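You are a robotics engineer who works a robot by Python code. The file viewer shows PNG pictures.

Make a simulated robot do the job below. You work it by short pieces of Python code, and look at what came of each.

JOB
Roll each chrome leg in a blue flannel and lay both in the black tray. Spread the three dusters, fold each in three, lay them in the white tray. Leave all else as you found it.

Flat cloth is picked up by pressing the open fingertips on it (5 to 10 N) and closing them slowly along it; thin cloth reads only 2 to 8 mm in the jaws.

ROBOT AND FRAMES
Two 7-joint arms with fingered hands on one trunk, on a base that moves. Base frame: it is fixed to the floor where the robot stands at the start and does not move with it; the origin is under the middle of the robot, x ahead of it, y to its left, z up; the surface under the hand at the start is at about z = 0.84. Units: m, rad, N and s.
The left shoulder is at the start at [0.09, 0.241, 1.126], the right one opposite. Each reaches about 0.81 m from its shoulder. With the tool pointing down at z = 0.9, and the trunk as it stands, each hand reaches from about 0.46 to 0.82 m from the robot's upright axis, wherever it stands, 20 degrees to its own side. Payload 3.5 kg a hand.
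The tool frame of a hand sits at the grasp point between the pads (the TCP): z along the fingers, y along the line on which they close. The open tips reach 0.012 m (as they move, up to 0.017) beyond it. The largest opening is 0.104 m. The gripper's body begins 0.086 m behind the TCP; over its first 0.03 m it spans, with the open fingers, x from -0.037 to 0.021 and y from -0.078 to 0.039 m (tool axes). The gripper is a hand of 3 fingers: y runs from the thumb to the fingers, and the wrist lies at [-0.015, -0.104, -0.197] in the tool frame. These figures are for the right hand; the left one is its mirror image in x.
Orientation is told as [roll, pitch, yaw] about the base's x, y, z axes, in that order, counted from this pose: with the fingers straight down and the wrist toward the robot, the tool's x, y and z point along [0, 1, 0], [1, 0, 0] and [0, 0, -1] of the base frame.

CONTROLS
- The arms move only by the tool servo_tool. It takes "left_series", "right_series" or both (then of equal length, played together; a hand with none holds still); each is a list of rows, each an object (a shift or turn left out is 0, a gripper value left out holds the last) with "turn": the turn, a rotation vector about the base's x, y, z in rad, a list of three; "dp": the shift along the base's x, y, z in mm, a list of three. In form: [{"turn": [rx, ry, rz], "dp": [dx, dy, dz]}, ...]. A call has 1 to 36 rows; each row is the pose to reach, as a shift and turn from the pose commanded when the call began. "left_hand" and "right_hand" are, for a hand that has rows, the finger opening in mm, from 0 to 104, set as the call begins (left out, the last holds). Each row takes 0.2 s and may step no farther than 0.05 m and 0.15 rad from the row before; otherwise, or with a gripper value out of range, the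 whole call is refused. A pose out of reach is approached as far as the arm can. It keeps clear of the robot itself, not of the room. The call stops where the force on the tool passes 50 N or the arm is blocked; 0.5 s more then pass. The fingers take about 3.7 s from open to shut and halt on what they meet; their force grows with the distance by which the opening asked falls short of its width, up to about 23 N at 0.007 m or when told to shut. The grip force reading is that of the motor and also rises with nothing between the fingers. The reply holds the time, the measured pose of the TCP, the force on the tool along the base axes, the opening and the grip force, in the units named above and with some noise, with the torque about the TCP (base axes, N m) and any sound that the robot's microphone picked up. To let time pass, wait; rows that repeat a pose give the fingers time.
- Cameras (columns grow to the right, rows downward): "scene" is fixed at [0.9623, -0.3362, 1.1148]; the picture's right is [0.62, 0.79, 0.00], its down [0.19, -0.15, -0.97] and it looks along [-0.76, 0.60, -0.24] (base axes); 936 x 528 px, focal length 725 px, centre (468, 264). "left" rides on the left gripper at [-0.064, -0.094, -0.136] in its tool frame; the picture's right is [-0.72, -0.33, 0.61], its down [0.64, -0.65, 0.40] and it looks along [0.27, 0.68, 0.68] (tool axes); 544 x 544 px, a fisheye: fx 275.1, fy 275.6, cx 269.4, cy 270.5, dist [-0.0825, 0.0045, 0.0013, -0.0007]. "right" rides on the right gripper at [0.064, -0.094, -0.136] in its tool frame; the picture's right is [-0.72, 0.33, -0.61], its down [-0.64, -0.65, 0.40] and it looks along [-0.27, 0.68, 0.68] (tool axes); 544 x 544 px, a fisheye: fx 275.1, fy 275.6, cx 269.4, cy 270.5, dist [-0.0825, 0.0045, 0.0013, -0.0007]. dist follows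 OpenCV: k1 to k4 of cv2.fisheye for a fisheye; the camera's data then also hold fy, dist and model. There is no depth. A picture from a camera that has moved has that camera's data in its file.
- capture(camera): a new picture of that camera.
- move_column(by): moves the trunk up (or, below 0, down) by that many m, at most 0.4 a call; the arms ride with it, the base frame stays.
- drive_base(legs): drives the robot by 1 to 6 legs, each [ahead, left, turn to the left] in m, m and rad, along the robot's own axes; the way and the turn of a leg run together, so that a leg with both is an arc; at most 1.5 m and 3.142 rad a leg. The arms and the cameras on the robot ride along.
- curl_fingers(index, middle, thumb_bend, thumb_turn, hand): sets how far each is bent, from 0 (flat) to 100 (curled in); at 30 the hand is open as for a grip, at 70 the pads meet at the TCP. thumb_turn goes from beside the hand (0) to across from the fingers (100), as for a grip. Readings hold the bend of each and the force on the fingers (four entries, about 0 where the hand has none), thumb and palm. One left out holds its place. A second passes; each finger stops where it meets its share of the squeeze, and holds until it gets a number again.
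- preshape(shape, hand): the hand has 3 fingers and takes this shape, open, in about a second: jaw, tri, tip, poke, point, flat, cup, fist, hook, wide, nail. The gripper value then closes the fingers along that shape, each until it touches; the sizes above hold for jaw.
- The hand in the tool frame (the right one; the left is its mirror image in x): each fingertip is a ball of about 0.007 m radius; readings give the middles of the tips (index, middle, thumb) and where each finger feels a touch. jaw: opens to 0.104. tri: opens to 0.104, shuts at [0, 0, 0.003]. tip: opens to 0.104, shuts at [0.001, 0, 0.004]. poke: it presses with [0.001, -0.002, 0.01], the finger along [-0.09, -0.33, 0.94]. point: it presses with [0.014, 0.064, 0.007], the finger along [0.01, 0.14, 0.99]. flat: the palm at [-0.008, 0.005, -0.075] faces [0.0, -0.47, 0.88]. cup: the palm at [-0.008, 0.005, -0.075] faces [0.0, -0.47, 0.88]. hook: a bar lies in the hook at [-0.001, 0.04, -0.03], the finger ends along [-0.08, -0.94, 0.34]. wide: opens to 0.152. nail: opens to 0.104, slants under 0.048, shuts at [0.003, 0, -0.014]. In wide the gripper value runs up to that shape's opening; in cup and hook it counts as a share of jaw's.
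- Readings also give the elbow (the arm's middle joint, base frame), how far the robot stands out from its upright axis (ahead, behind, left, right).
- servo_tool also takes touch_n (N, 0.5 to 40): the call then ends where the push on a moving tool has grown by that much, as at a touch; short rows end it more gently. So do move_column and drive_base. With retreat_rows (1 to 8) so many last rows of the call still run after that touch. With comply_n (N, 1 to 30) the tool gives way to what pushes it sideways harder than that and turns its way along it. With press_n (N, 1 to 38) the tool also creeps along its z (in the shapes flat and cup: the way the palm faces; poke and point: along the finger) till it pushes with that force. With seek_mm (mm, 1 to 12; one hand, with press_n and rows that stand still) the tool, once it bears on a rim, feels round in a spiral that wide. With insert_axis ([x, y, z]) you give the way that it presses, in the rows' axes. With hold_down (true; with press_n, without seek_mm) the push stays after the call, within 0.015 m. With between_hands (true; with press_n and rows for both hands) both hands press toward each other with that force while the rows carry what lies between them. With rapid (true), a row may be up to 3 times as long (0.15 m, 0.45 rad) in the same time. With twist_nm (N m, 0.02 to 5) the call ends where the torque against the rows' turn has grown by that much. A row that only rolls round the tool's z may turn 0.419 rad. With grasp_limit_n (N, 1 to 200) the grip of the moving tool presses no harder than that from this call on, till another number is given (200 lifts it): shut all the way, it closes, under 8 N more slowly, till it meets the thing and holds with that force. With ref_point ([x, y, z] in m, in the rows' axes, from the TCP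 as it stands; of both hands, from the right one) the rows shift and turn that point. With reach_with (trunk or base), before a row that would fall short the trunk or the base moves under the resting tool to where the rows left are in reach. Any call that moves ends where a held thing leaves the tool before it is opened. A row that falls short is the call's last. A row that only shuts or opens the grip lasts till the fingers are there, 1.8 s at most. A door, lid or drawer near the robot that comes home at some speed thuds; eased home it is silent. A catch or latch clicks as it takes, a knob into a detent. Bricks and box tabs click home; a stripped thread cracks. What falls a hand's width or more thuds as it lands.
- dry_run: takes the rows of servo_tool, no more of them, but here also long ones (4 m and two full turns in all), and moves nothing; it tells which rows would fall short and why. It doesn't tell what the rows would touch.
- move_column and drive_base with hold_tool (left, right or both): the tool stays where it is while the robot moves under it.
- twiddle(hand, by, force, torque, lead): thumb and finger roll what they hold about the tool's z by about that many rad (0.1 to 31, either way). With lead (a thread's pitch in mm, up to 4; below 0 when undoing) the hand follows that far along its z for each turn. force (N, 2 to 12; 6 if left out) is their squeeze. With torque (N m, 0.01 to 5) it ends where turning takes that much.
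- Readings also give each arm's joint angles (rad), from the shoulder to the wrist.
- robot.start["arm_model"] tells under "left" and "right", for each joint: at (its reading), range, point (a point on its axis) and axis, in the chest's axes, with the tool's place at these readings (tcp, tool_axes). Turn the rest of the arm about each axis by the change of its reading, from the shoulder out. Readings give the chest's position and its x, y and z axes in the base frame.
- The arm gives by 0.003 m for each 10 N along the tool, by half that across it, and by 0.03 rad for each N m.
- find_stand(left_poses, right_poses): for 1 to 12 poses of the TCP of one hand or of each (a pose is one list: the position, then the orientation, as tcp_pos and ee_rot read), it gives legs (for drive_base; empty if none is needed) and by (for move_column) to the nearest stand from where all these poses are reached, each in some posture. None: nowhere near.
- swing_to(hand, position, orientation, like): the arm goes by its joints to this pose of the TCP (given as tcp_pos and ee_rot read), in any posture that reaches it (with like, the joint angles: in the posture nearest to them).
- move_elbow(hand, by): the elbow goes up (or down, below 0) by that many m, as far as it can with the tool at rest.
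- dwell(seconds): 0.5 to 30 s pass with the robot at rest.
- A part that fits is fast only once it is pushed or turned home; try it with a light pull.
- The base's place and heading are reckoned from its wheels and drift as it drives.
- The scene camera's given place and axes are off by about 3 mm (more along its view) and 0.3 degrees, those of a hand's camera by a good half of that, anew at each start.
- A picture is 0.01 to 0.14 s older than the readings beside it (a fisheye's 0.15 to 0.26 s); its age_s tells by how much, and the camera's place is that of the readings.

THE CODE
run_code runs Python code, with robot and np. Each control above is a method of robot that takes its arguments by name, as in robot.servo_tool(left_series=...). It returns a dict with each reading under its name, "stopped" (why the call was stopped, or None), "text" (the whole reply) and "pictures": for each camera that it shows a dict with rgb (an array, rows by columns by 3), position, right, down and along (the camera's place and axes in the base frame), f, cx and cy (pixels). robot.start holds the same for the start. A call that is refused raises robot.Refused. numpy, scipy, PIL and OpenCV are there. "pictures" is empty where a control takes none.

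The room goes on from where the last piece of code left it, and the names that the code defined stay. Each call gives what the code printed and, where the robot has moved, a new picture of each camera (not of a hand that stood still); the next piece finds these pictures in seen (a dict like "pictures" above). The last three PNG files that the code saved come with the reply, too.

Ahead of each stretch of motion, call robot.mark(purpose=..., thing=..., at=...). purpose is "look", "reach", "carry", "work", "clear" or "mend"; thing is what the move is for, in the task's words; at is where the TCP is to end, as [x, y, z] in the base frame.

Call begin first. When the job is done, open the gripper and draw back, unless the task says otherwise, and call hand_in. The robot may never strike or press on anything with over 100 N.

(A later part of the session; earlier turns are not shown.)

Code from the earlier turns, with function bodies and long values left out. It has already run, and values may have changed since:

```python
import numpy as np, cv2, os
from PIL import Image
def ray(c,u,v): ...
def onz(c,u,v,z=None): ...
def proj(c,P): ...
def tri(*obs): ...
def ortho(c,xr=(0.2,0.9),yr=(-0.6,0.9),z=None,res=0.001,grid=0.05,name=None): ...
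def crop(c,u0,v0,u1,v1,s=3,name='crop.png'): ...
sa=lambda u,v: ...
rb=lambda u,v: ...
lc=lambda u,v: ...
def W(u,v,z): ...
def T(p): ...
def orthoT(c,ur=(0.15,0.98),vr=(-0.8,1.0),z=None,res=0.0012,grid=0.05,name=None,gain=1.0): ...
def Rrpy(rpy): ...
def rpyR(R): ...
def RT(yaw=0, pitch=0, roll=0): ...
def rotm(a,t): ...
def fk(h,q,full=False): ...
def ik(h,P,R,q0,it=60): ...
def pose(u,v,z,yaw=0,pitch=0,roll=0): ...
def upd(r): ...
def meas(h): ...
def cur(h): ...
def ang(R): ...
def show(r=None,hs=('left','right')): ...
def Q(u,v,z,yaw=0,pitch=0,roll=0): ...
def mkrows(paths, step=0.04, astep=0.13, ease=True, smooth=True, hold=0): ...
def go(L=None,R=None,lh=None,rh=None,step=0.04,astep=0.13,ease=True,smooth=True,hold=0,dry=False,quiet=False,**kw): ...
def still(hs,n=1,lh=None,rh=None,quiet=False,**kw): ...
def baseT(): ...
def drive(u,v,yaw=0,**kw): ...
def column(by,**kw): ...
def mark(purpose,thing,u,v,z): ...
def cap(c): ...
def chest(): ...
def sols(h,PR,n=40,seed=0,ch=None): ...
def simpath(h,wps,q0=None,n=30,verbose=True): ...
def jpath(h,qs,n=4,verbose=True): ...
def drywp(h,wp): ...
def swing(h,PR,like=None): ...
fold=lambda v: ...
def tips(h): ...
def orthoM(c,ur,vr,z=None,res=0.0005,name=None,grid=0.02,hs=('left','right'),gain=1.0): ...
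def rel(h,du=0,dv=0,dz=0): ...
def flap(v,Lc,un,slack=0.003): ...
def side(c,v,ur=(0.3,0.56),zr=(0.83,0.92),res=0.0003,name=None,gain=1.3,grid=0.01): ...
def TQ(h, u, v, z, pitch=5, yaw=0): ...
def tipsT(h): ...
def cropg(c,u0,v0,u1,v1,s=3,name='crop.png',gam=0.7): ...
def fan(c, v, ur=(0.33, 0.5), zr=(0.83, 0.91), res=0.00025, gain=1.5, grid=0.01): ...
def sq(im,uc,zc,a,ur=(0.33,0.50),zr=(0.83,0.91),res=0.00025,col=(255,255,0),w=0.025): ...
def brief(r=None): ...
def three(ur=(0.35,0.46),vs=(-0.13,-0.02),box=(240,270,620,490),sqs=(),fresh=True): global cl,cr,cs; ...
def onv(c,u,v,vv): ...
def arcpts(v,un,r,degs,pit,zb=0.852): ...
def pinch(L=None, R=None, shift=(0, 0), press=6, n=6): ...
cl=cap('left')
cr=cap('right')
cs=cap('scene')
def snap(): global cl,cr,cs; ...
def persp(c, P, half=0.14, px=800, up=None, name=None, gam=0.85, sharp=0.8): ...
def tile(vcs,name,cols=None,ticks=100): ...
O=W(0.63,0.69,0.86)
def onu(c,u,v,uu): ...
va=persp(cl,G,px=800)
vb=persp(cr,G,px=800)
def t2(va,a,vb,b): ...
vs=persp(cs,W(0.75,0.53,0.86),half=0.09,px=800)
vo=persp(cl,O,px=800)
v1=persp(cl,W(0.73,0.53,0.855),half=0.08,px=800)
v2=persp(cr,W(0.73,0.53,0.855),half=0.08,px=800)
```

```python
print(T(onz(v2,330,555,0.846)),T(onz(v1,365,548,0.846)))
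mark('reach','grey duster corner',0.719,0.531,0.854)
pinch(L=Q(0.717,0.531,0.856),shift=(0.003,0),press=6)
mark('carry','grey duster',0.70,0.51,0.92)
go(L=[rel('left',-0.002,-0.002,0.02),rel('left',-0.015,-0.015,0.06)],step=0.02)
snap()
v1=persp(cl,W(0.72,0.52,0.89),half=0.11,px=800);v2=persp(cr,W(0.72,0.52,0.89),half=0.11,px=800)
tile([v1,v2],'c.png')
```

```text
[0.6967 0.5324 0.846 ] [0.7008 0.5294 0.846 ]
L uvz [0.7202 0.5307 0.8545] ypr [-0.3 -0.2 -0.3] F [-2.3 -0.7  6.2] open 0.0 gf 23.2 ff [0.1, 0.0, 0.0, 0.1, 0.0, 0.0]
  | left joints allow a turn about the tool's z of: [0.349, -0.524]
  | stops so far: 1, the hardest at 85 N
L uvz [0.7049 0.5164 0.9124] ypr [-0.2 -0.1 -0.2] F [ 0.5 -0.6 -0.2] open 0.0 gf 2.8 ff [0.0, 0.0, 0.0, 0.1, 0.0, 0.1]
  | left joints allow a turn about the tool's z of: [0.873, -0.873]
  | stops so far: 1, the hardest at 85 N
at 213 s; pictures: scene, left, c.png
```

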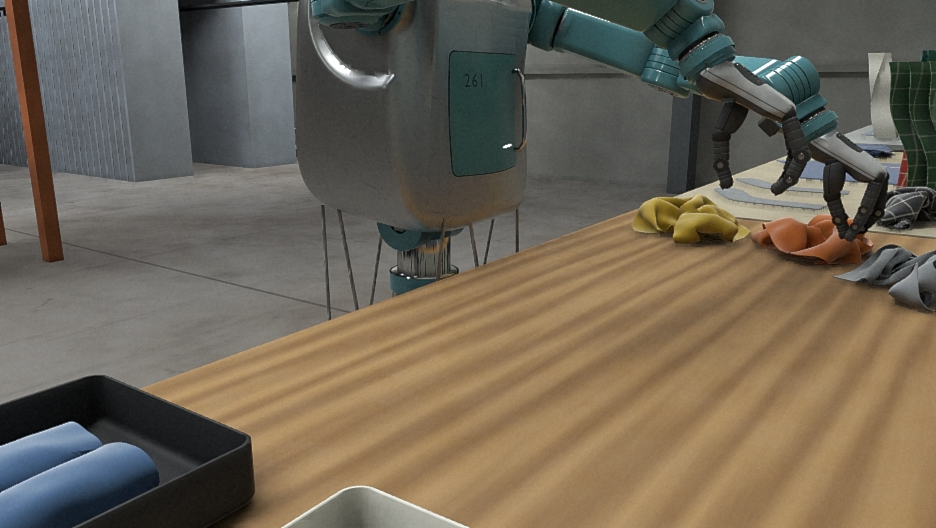

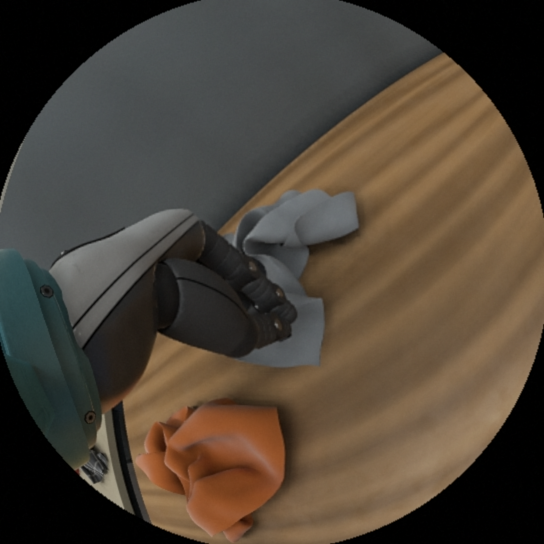

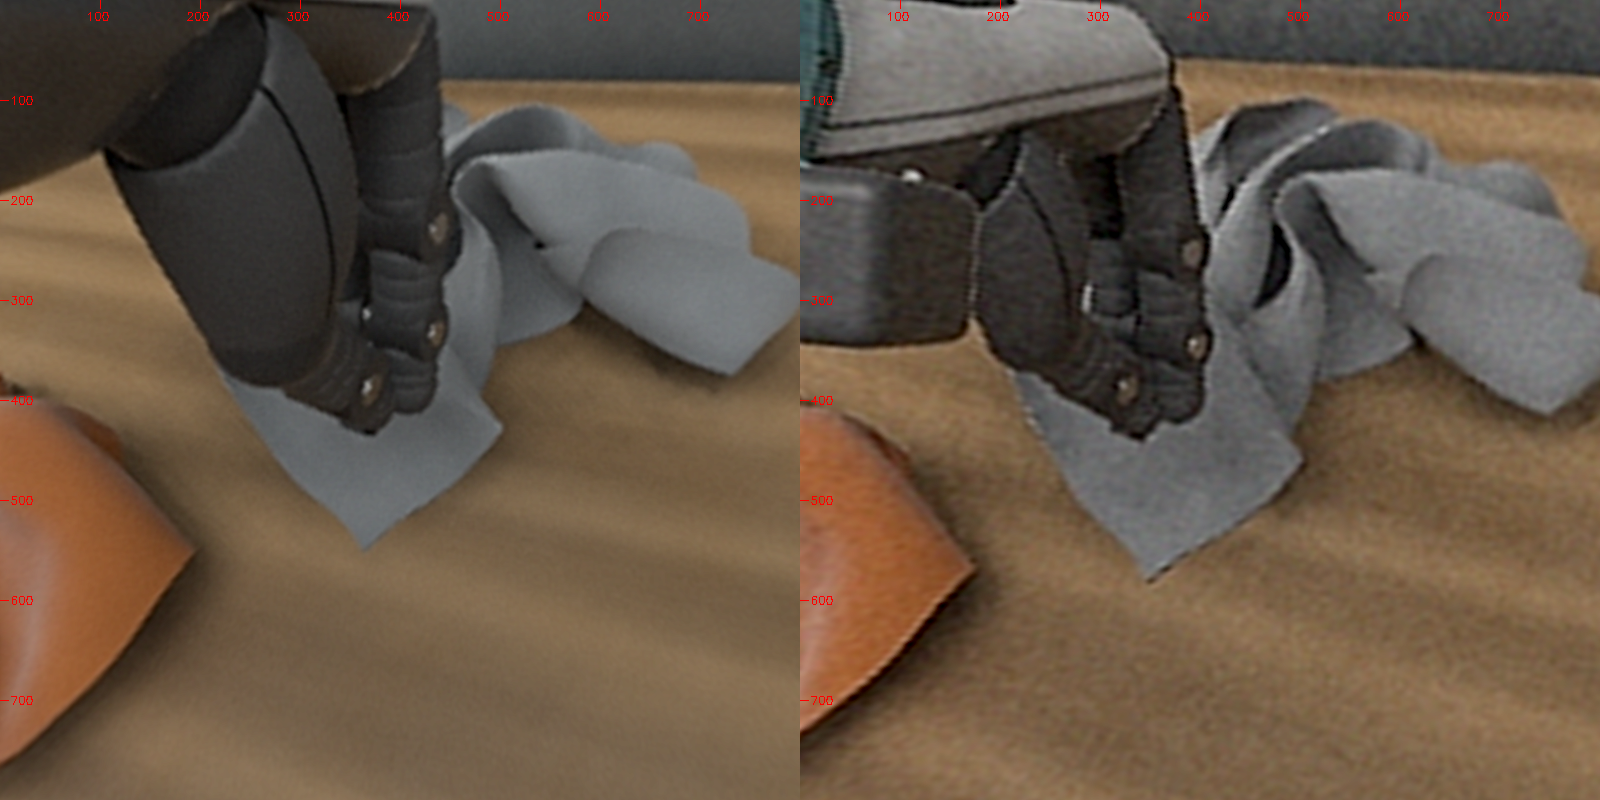

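```python
print(t2(v1,(365,549),v2,(348,579)),t2(v1,(502,429),v2,(503,461)),t2(v1,(735,375),v2,(748,414)))
print(T(onz(v1,365,549,0.845)),T(onz(v2,348,579,0.845)))
a=orthoM(cl,(0.66,0.84),(0.44,0.64),z=0.848,res=0.00025);b=orthoM(cr,(0.66,0.84),(0.44,0.64),z=0.848,res=0.00025)
Image.fromarray(np.hstack([a,b])).save('c.png')
```

```text
(array([0.6916, 0.5344, 0.8426]), [0.0035, 0.0035]) (array([0.7287, 0.4965, 0.8647]), [0.0032, 0.0032]) (array([0.755 , 0.4343, 0.8707]), [0.0029, 0.0029])
[0.6938 0.5318 0.845 ] [0.687  0.5345 0.845 ]
at 213 s; pictures: c.png
```

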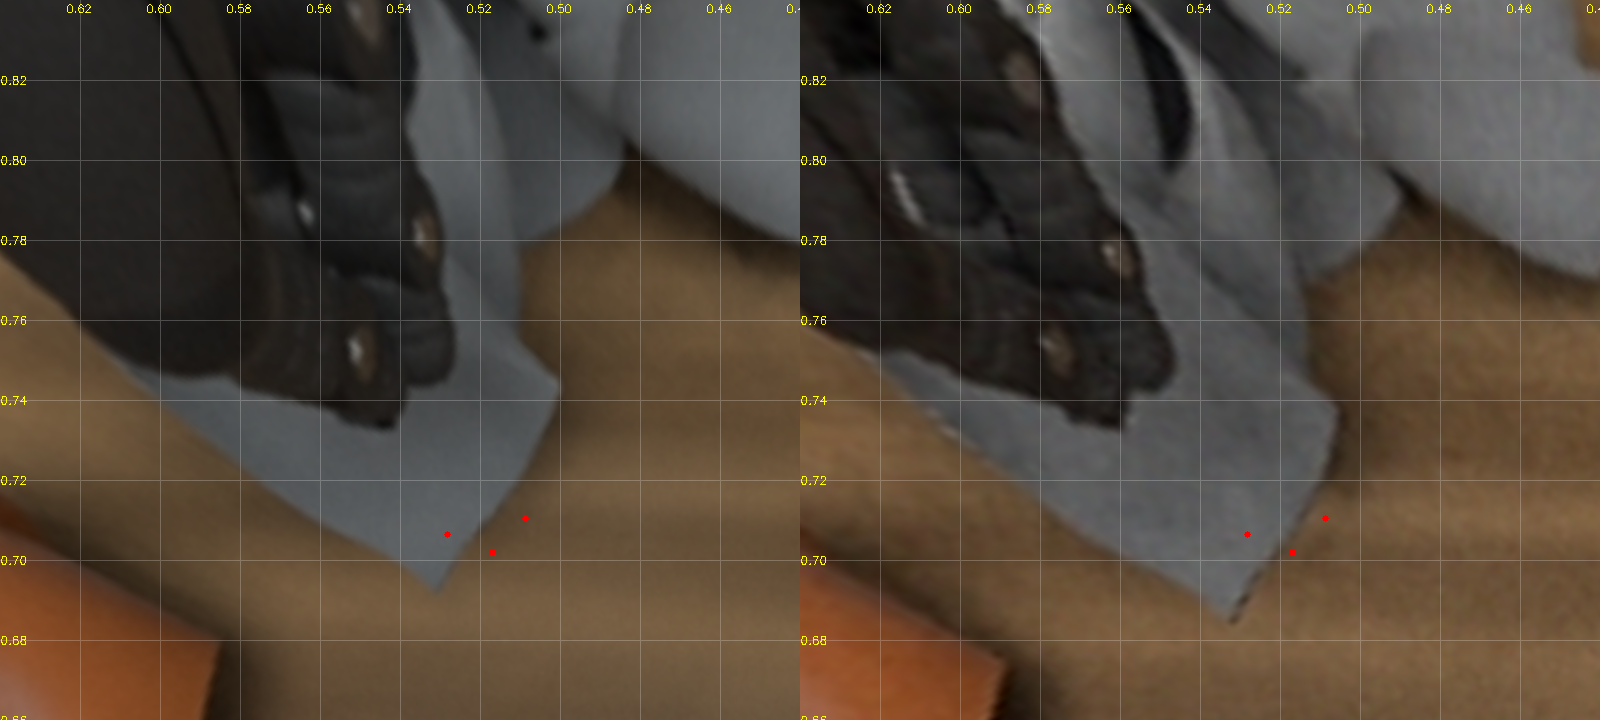

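```python
print(drywp('left',[Q(0.728,0.536,0.856,0,-2),Q(0.742,0.536,0.852,0,-2)]))
```

```text
every row is in reach
at 213 s; pictures: scene
```

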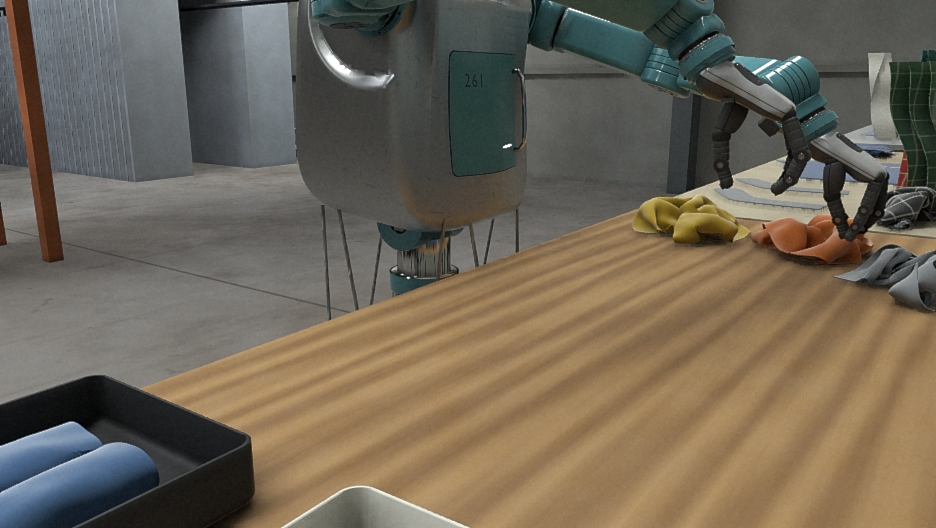

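```python
mark('mend','grey duster corner',0.727,0.536,0.856)
go(L=[Q(0.724,0.533,0.892,0,-1),Q(0.727,0.536,0.857,0,-1)],lh=31,step=0.014)
snap()
v1=persp(cl,W(0.73,0.53,0.855),half=0.08,px=800);v2=persp(cr,W(0.73,0.53,0.855),half=0.08,px=800)
tile([v1,v2],'c.png')
print(tipsT('left'))
```

```text
L uvz [0.7272 0.536  0.858 ] ypr [ 0.1 -1.1  0.3] F [-1.4 -1.1  7.4] open 0.0315 gf 0.0 ff [0.0, 0.0, 0.0, 0.0, 0.1, 0.1]
  | left joints allow a turn about the tool's z of: [0.349, -0.524]
  | stops so far: 1, the hardest at 85 N
[[0.7481 0.53   0.855 ]
 [0.7488 0.5469 0.8546]
 [0.7039 0.5355 0.8542]]
at 215 s; pictures: scene, left, c.png
```

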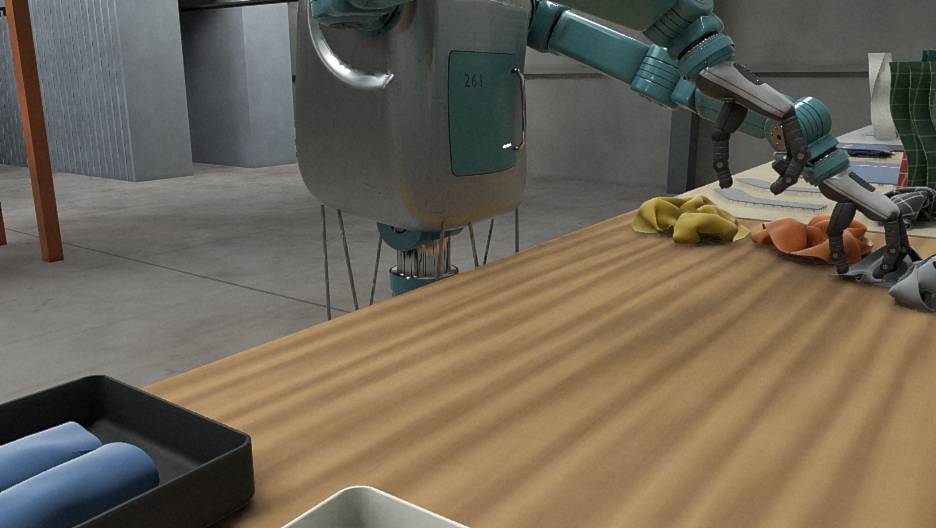

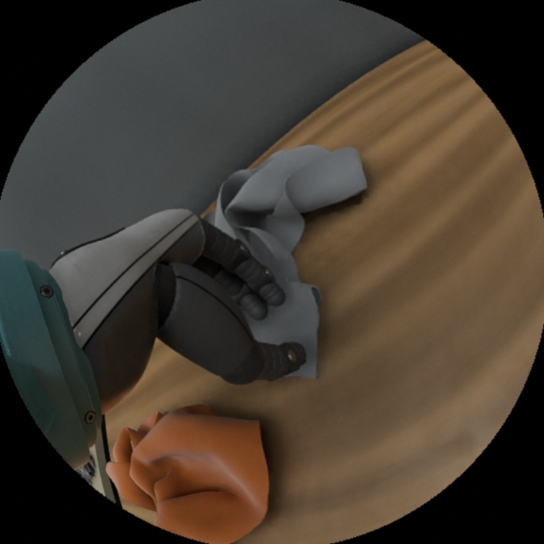

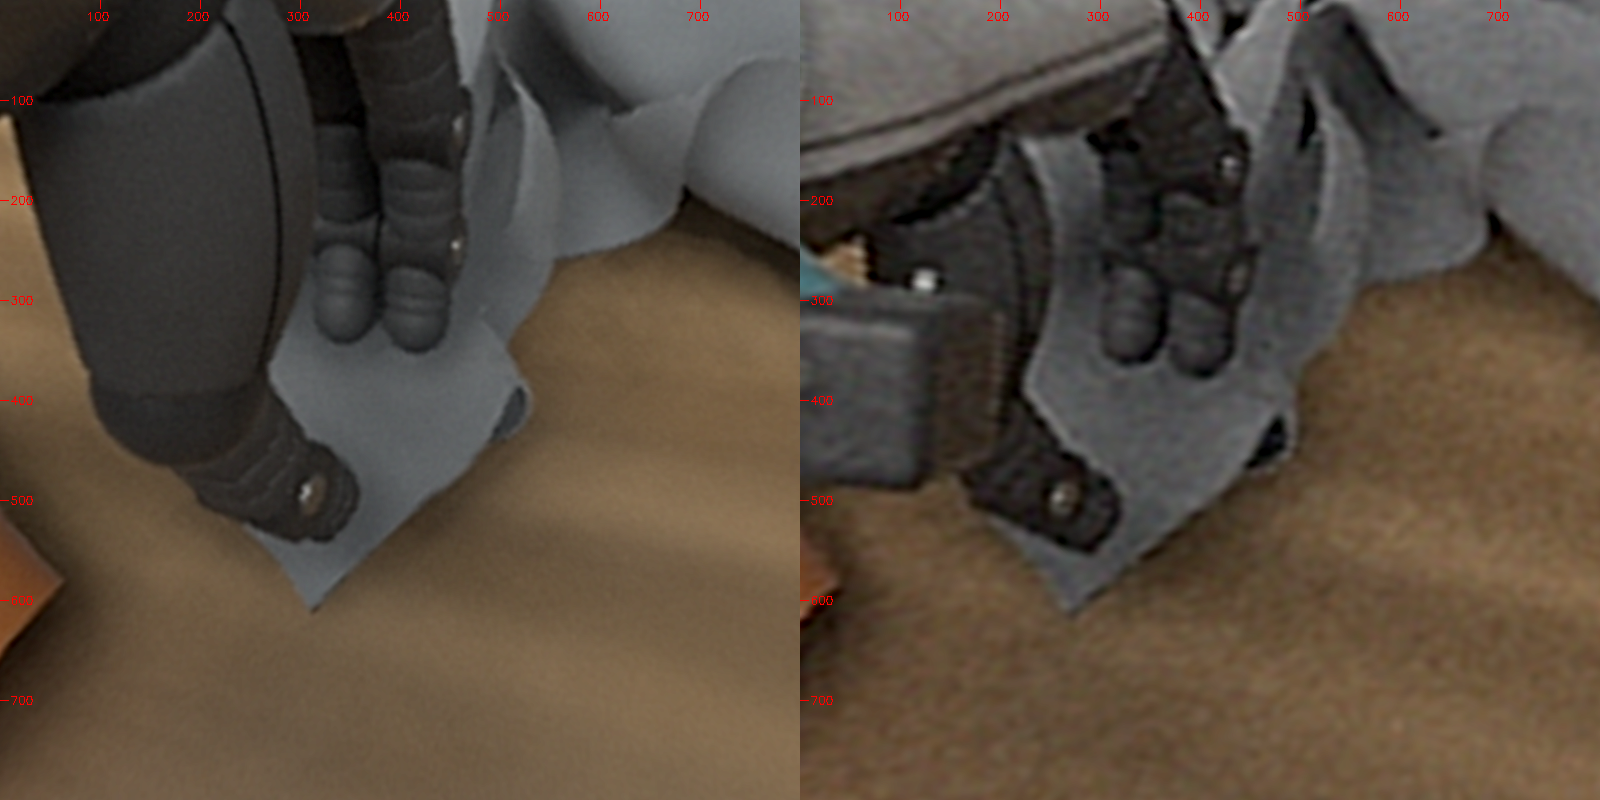

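```python
mark('work','grey duster corner',0.682,0.522,0.855)
go(L=[Q(0.727,0.536,0.8575,0,-9)],step=0.01,astep=0.08,ease=False,hold=2,press_n=4,quiet=True)
z=T(meas('left')[0])[2];print(z,tipsT('left'))
go(L=[Q(0.70,0.528,z,0,-9),Q(0.682,0.522,z-0.001,0,-1)],step=0.012,astep=0.07,press_n=4)
snap()
v1=persp(cl,W(0.69,0.52,0.855),half=0.08,px=800);v2=persp(cr,W(0.69,0.52,0.855),half=0.08,px=800)
tile([v1,v2],'c.png')
print(tipsT('left'))
```

```text
0.8585 [[0.7506 0.5306 0.8572]
 [0.7483 0.5472 0.858 ]
 [0.7038 0.5356 0.8515]]
L uvz [0.6828 0.5223 0.8553] ypr [-0.1 -1.1 -0.1] F [ 0.8 -0.   2.9] open 0.0323 gf 0.0 ff [0.0, 0.1, 0.0, 0.0, 0.0, 0.1]
  | left joints allow a turn about the tool's z of: [1.047, -0.873]
  | stops so far: 1, the hardest at 85 N
[[0.7062 0.5166 0.8521]
 [0.7045 0.533  0.8518]
 [0.6576 0.5217 0.8523]]
at 219 s; pictures: scene, left, c.png
```

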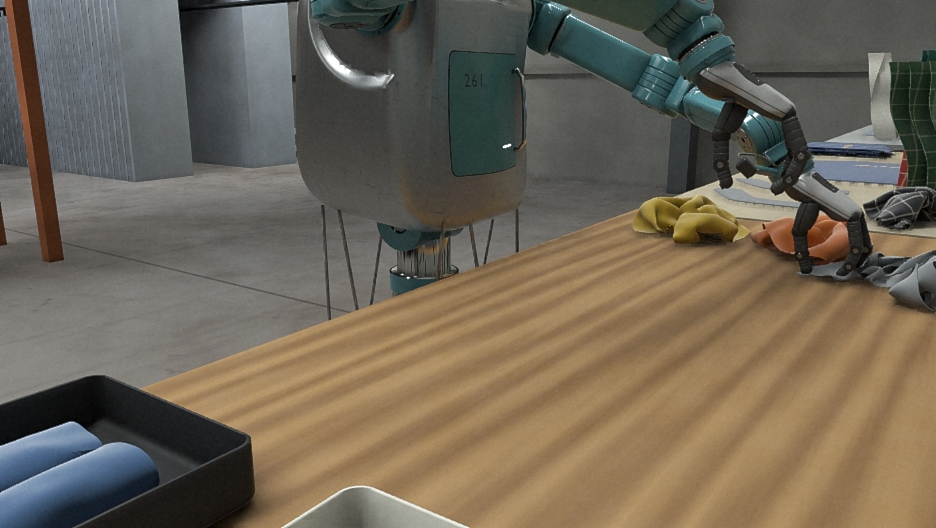

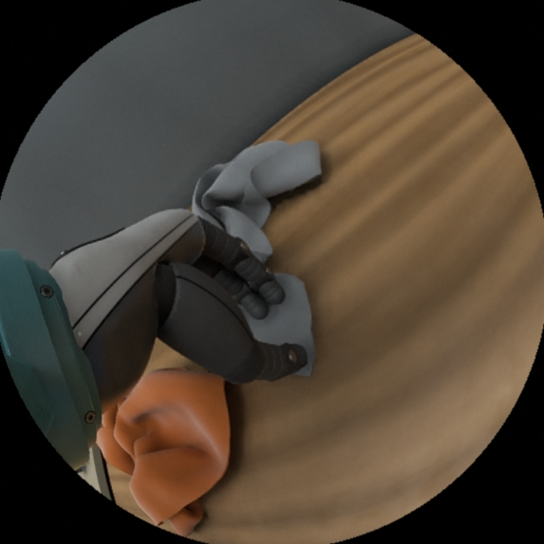

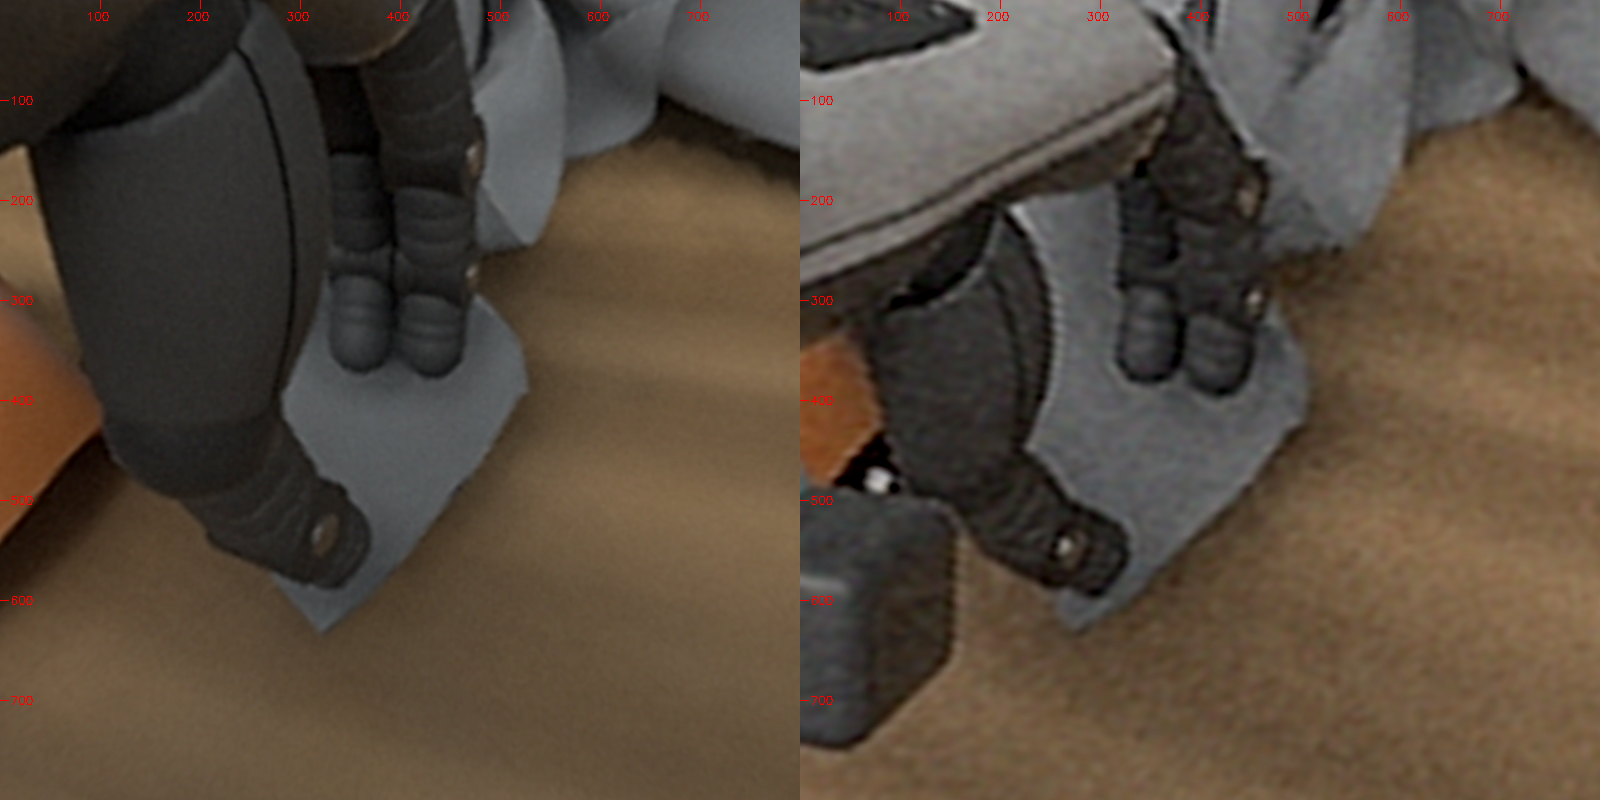

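```python
mark('reach','grey duster corner',0.69,0.522,0.854)
pinch(L=Q(0.683,0.522,0.855,0,-0.5),shift=(0.008,0),press=7)
mark('carry','grey duster',0.67,0.50,0.92)
go(L=[rel('left',-0.002,-0.002,0.02),rel('left',-0.015,-0.015,0.06)],step=0.02)
snap()
v1=persp(cl,W(0.69,0.51,0.89),half=0.11,px=800);v2=persp(cr,W(0.69,0.51,0.89),half=0.11,px=800)
tile([v1,v2],'c.png')
```

```text
L uvz [0.6913 0.5214 0.8562] ypr [-0.1 -0.6 -0.1] F [ 1.8 -0.7  8.9] open 0.0 gf 23.2 ff [0.1, 0.0, 0.0, 0.1, 0.1, 0.0]
  | left joints allow a turn about the tool's z of: [0.698, -0.873]
  | stops so far: 1, the hardest at 85 N
L uvz [0.6748 0.5067 0.9119] ypr [-0.1 -0.3  0.1] F [ 0.1 -0.9 -0.3] open 0.0 gf 3.3 ff [0.0, 0.0, 0.0, 0.0, 0.1, 0.0]
  | left joints allow a turn about the tool's z of: [1.222, -1.047]
  | stops so far: 1, the hardest at 85 N
at 224 s; pictures: scene, left, c.png
```

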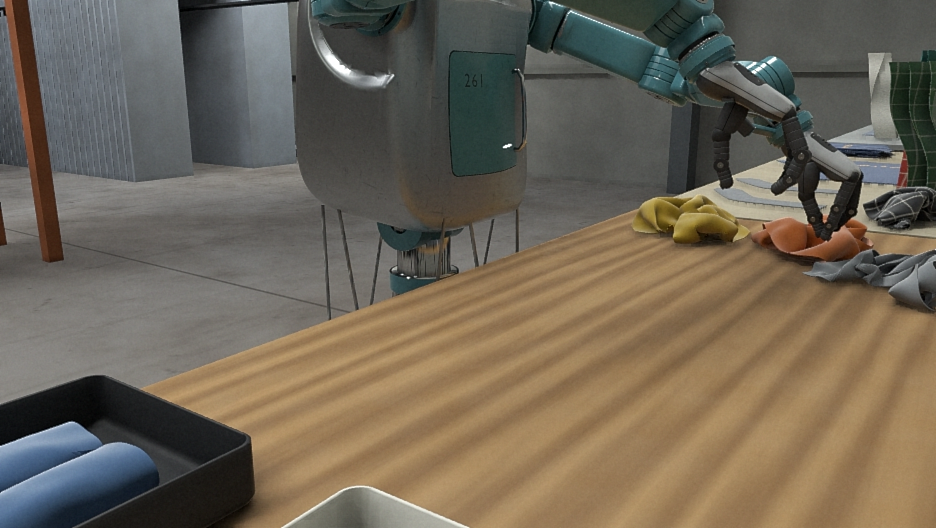

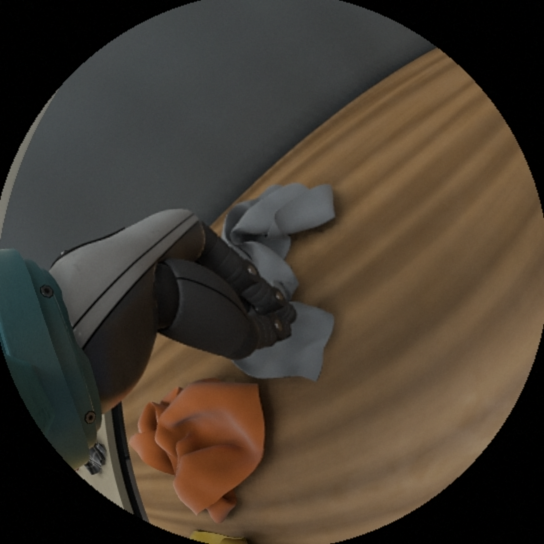

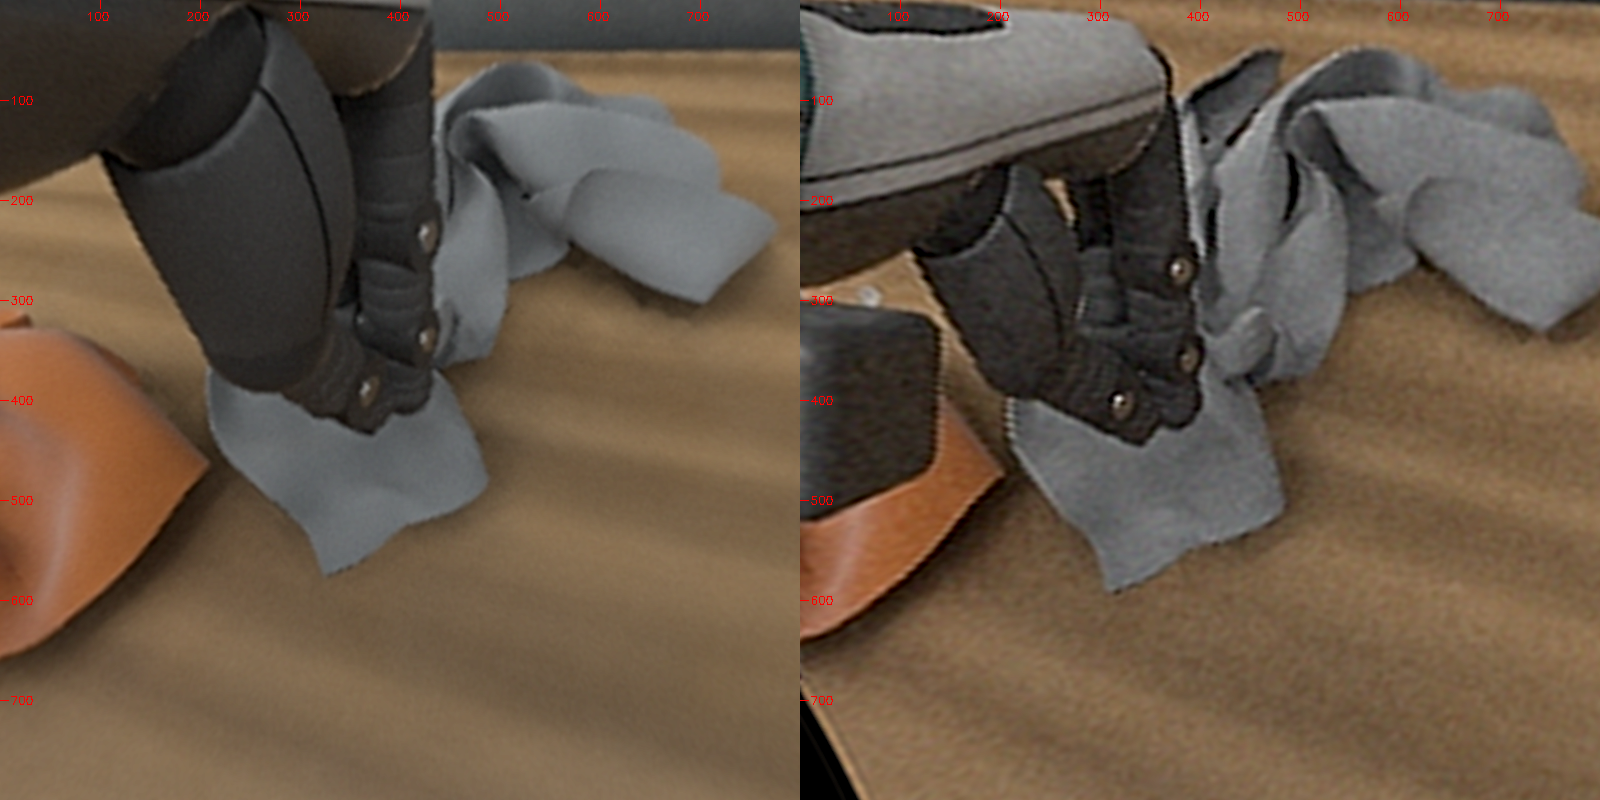

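```python
for a,b in [((328,573),(312,592)),((410,525),(395,548)),((487,490),(483,516)),((297,510),(283,522)),((210,420),(208,440))]:
    print(t2(v1,a,v2,b))
a=orthoM(cl,(0.61,0.79),(0.44,0.64),z=0.846,res=0.00025);b=orthoM(cr,(0.61,0.79),(0.44,0.64),z=0.846,res=0.00025)
Image.fromarray(np.hstack([a,b])).save('c.png')
vs=persp(cs,W(0.72,0.51,0.86),half=0.14,px=900);tile([vs],'b.png')
```

```text
(array([0.6499, 0.5305, 0.8467]), [0.0033, 0.0033])
(array([0.6625, 0.5041, 0.8642]), [0.0032, 0.0032])
(array([0.6802, 0.4862, 0.8612]), [0.0025, 0.0025])
(array([0.656 , 0.5343, 0.8733]), [0.003, 0.003])
(array([0.6445, 0.5286, 0.9309]), [0.0044, 0.0044])
at 224 s; pictures: c.png, b.png
```

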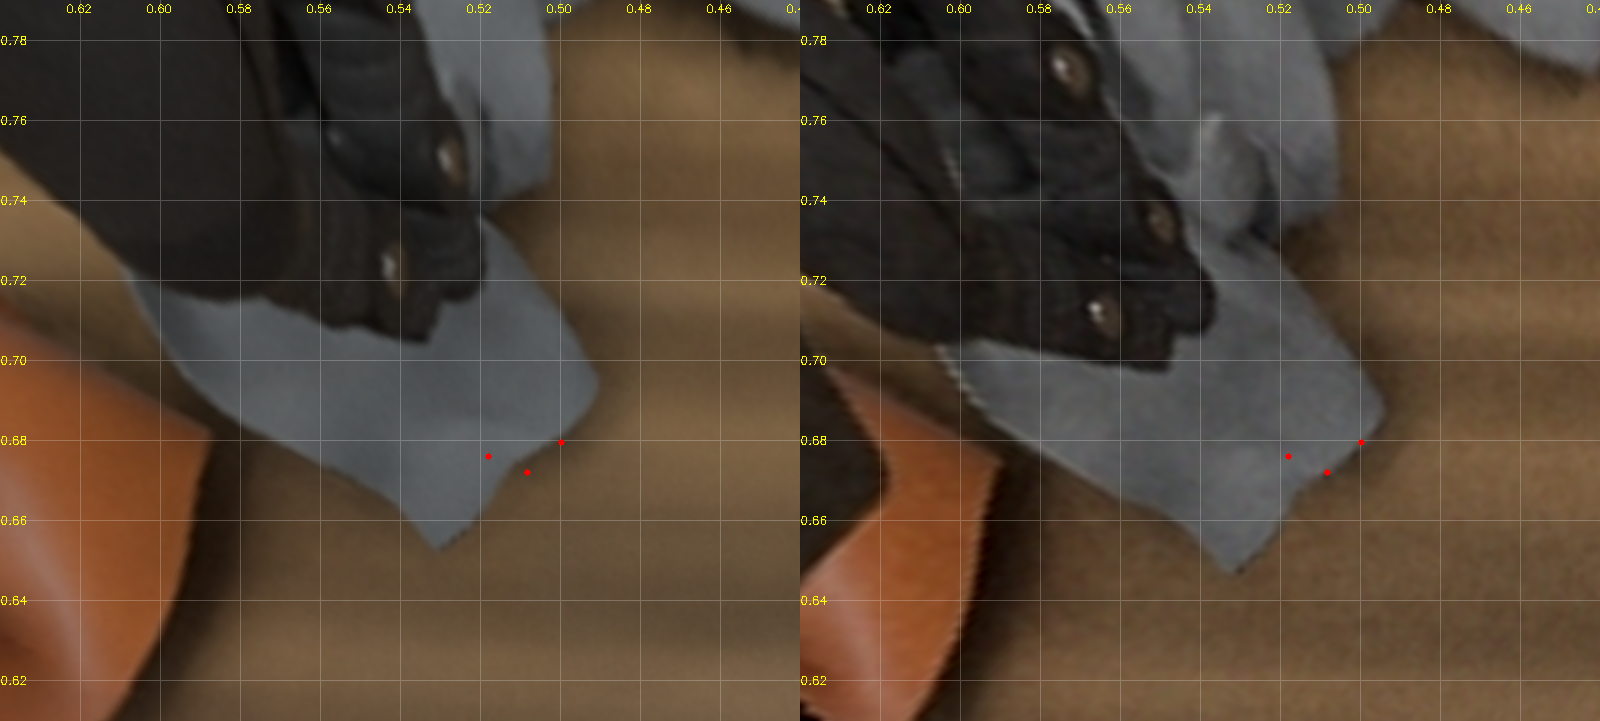

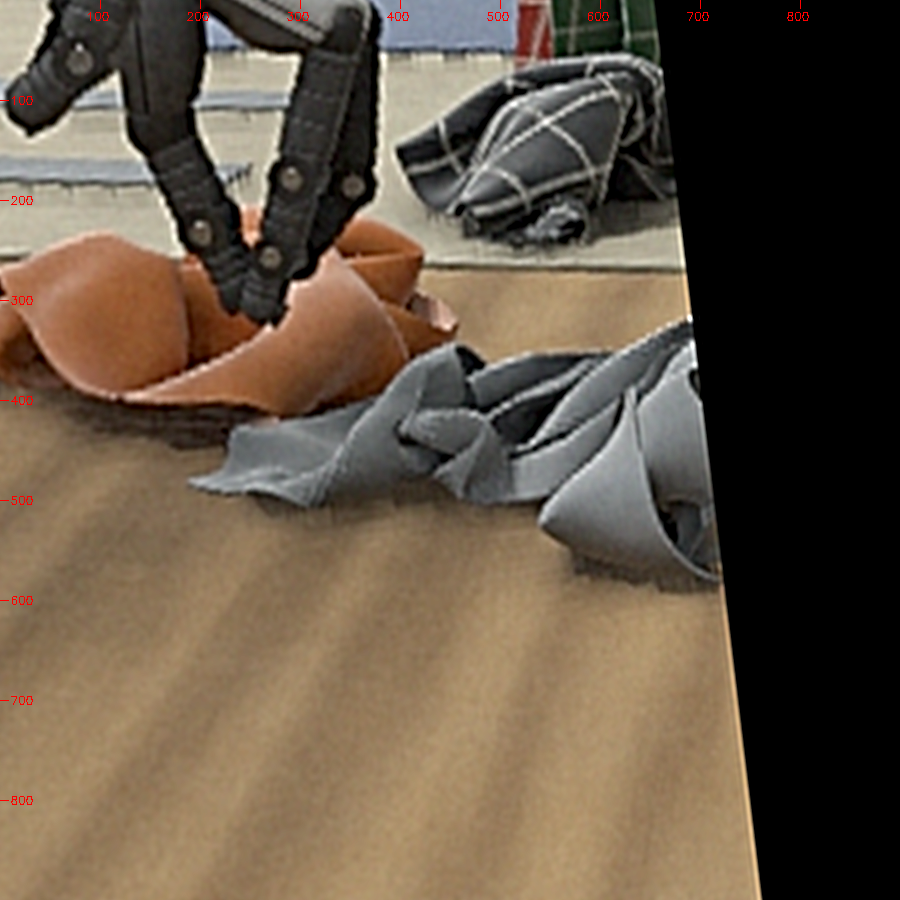

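```python
print(drywp('left',[Q(0.685,0.535,0.90,30,0),Q(0.692,0.548,0.858,47,0),Q(0.70,0.556,0.853,47,0)]))
simpath('left',[Q(0.685,0.535,0.90,30,0),Q(0.692,0.548,0.858,47,0)])
```

```text
every row is in reach
[0.685 0.535 0.9  ] [ 1.26  0.18 -1.3   1.03  0.48 -1.39  1.41] elbow [0.3764 0.6783 1.1237] err 0.0
[0.692 0.548 0.858] [ 1.24 -0.02 -1.29  0.62  0.43 -1.34  1.58] elbow [0.3745 0.6189 1.1205] err 0.0001
at 224 s; pictures: scene
```

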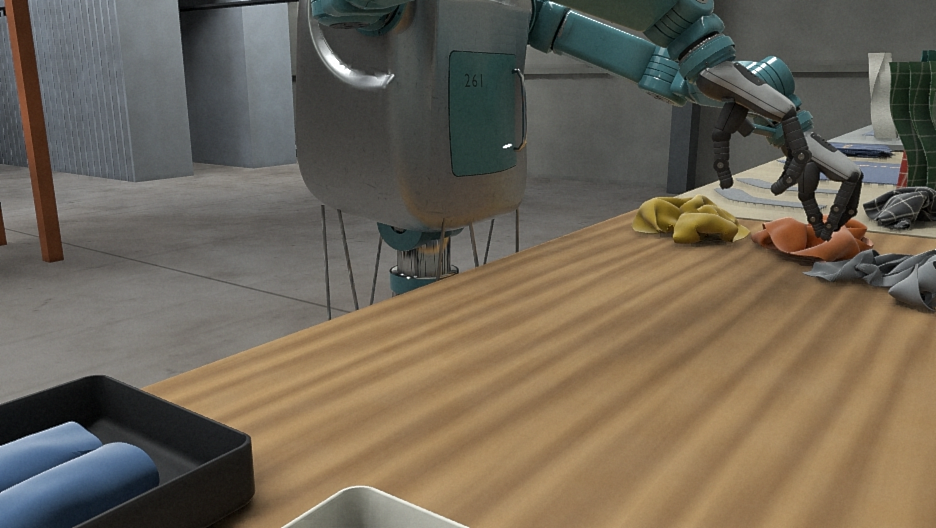

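```python
mark('mend','grey duster corner',0.691,0.546,0.857)
go(L=[Q(0.689,0.542,0.895,40,0),Q(0.691,0.546,0.858,45,0)],lh=50,step=0.016,astep=0.12)
snap()
v1=persp(cl,W(0.69,0.545,0.855),half=0.08,px=800);v2=persp(cr,W(0.69,0.545,0.855),half=0.08,px=800)
tile([v1,v2],'c.png')
print(tipsT('left'))
```

```text
L uvz [0.6894 0.5459 0.8552] ypr [45.   0.3  0.2] F [-0.  -0.4  2.7] open 0.0508 gf 0.1 ff [0.1, 0.1, 0.0, 0.0, 0.1, 0.1]
  | left joints allow a turn about the tool's z of: [1.571, -0.175]
  | stops so far: 1, the hardest at 85 N
[[0.7165 0.5635 0.8506]
 [0.7036 0.5766 0.8511]
 [0.6657 0.5222 0.852 ]]
at 227 s; pictures: scene, left, c.png
```

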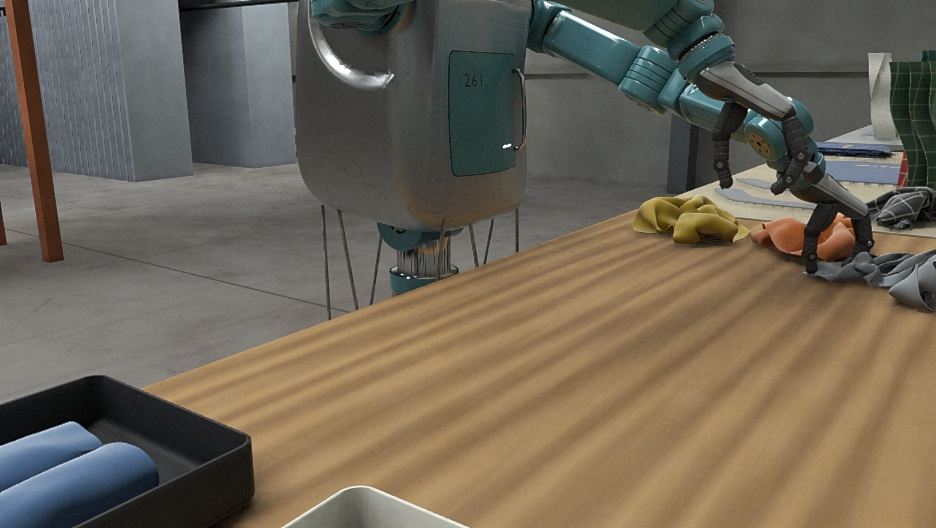

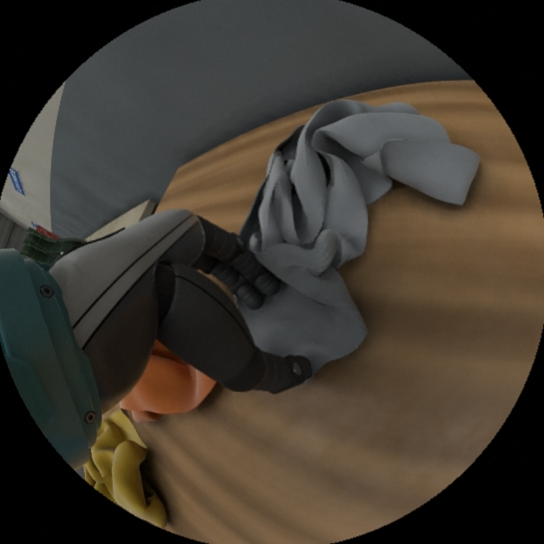

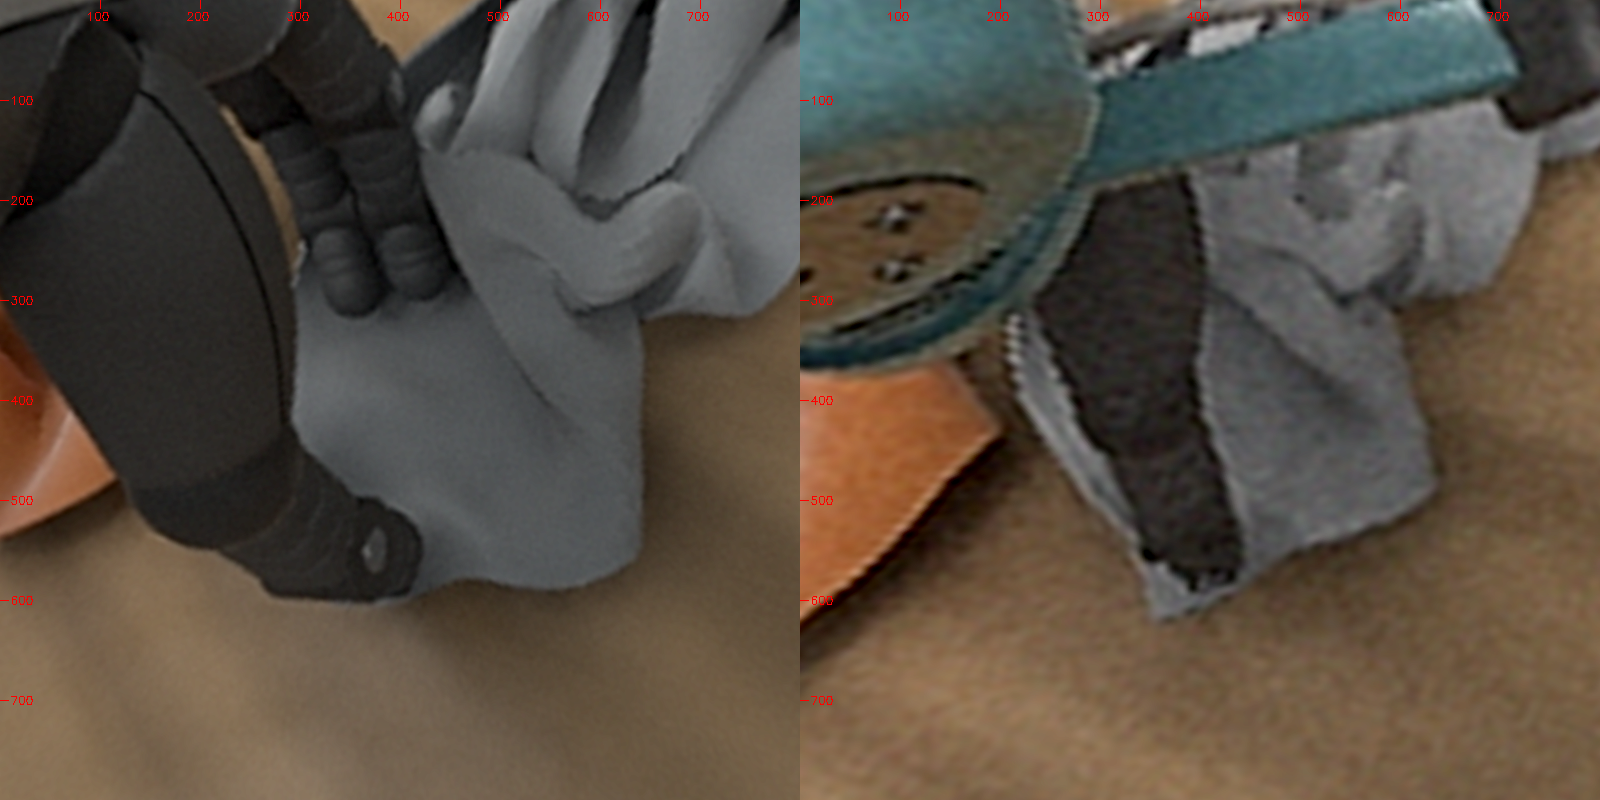

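```python
mark('mend','grey duster corner',0.691,0.547,0.855)
pinch(L=Q(0.6895,0.546,0.8555,45,-1),shift=(0.002,0),press=7,n=9)
snap()
v1=persp(cl,W(0.69,0.545,0.855),half=0.08,px=800);v2=persp(cs,W(0.69,0.545,0.865),half=0.08,px=800)
tile([v1,v2],'c.png')
print(tipsT('left'))
```

```text
L uvz [0.6885 0.5467 0.8552] ypr [45.3 -0.6  0.2] F [-1.6 -2.8  7. ] open 0.0 gf 23.0 ff [0.0, 0.0, 0.0, 0.0, 0.1, 0.0]
  | left joints allow a turn about the tool's z of: [1.745, -0.175]
  | stops so far: 1, the hardest at 85 N
[[0.6945 0.5445 0.8514]
 [0.6853 0.5547 0.8516]
 [0.6795 0.5387 0.8514]]
at 232 s; pictures: scene, left, c.png
```

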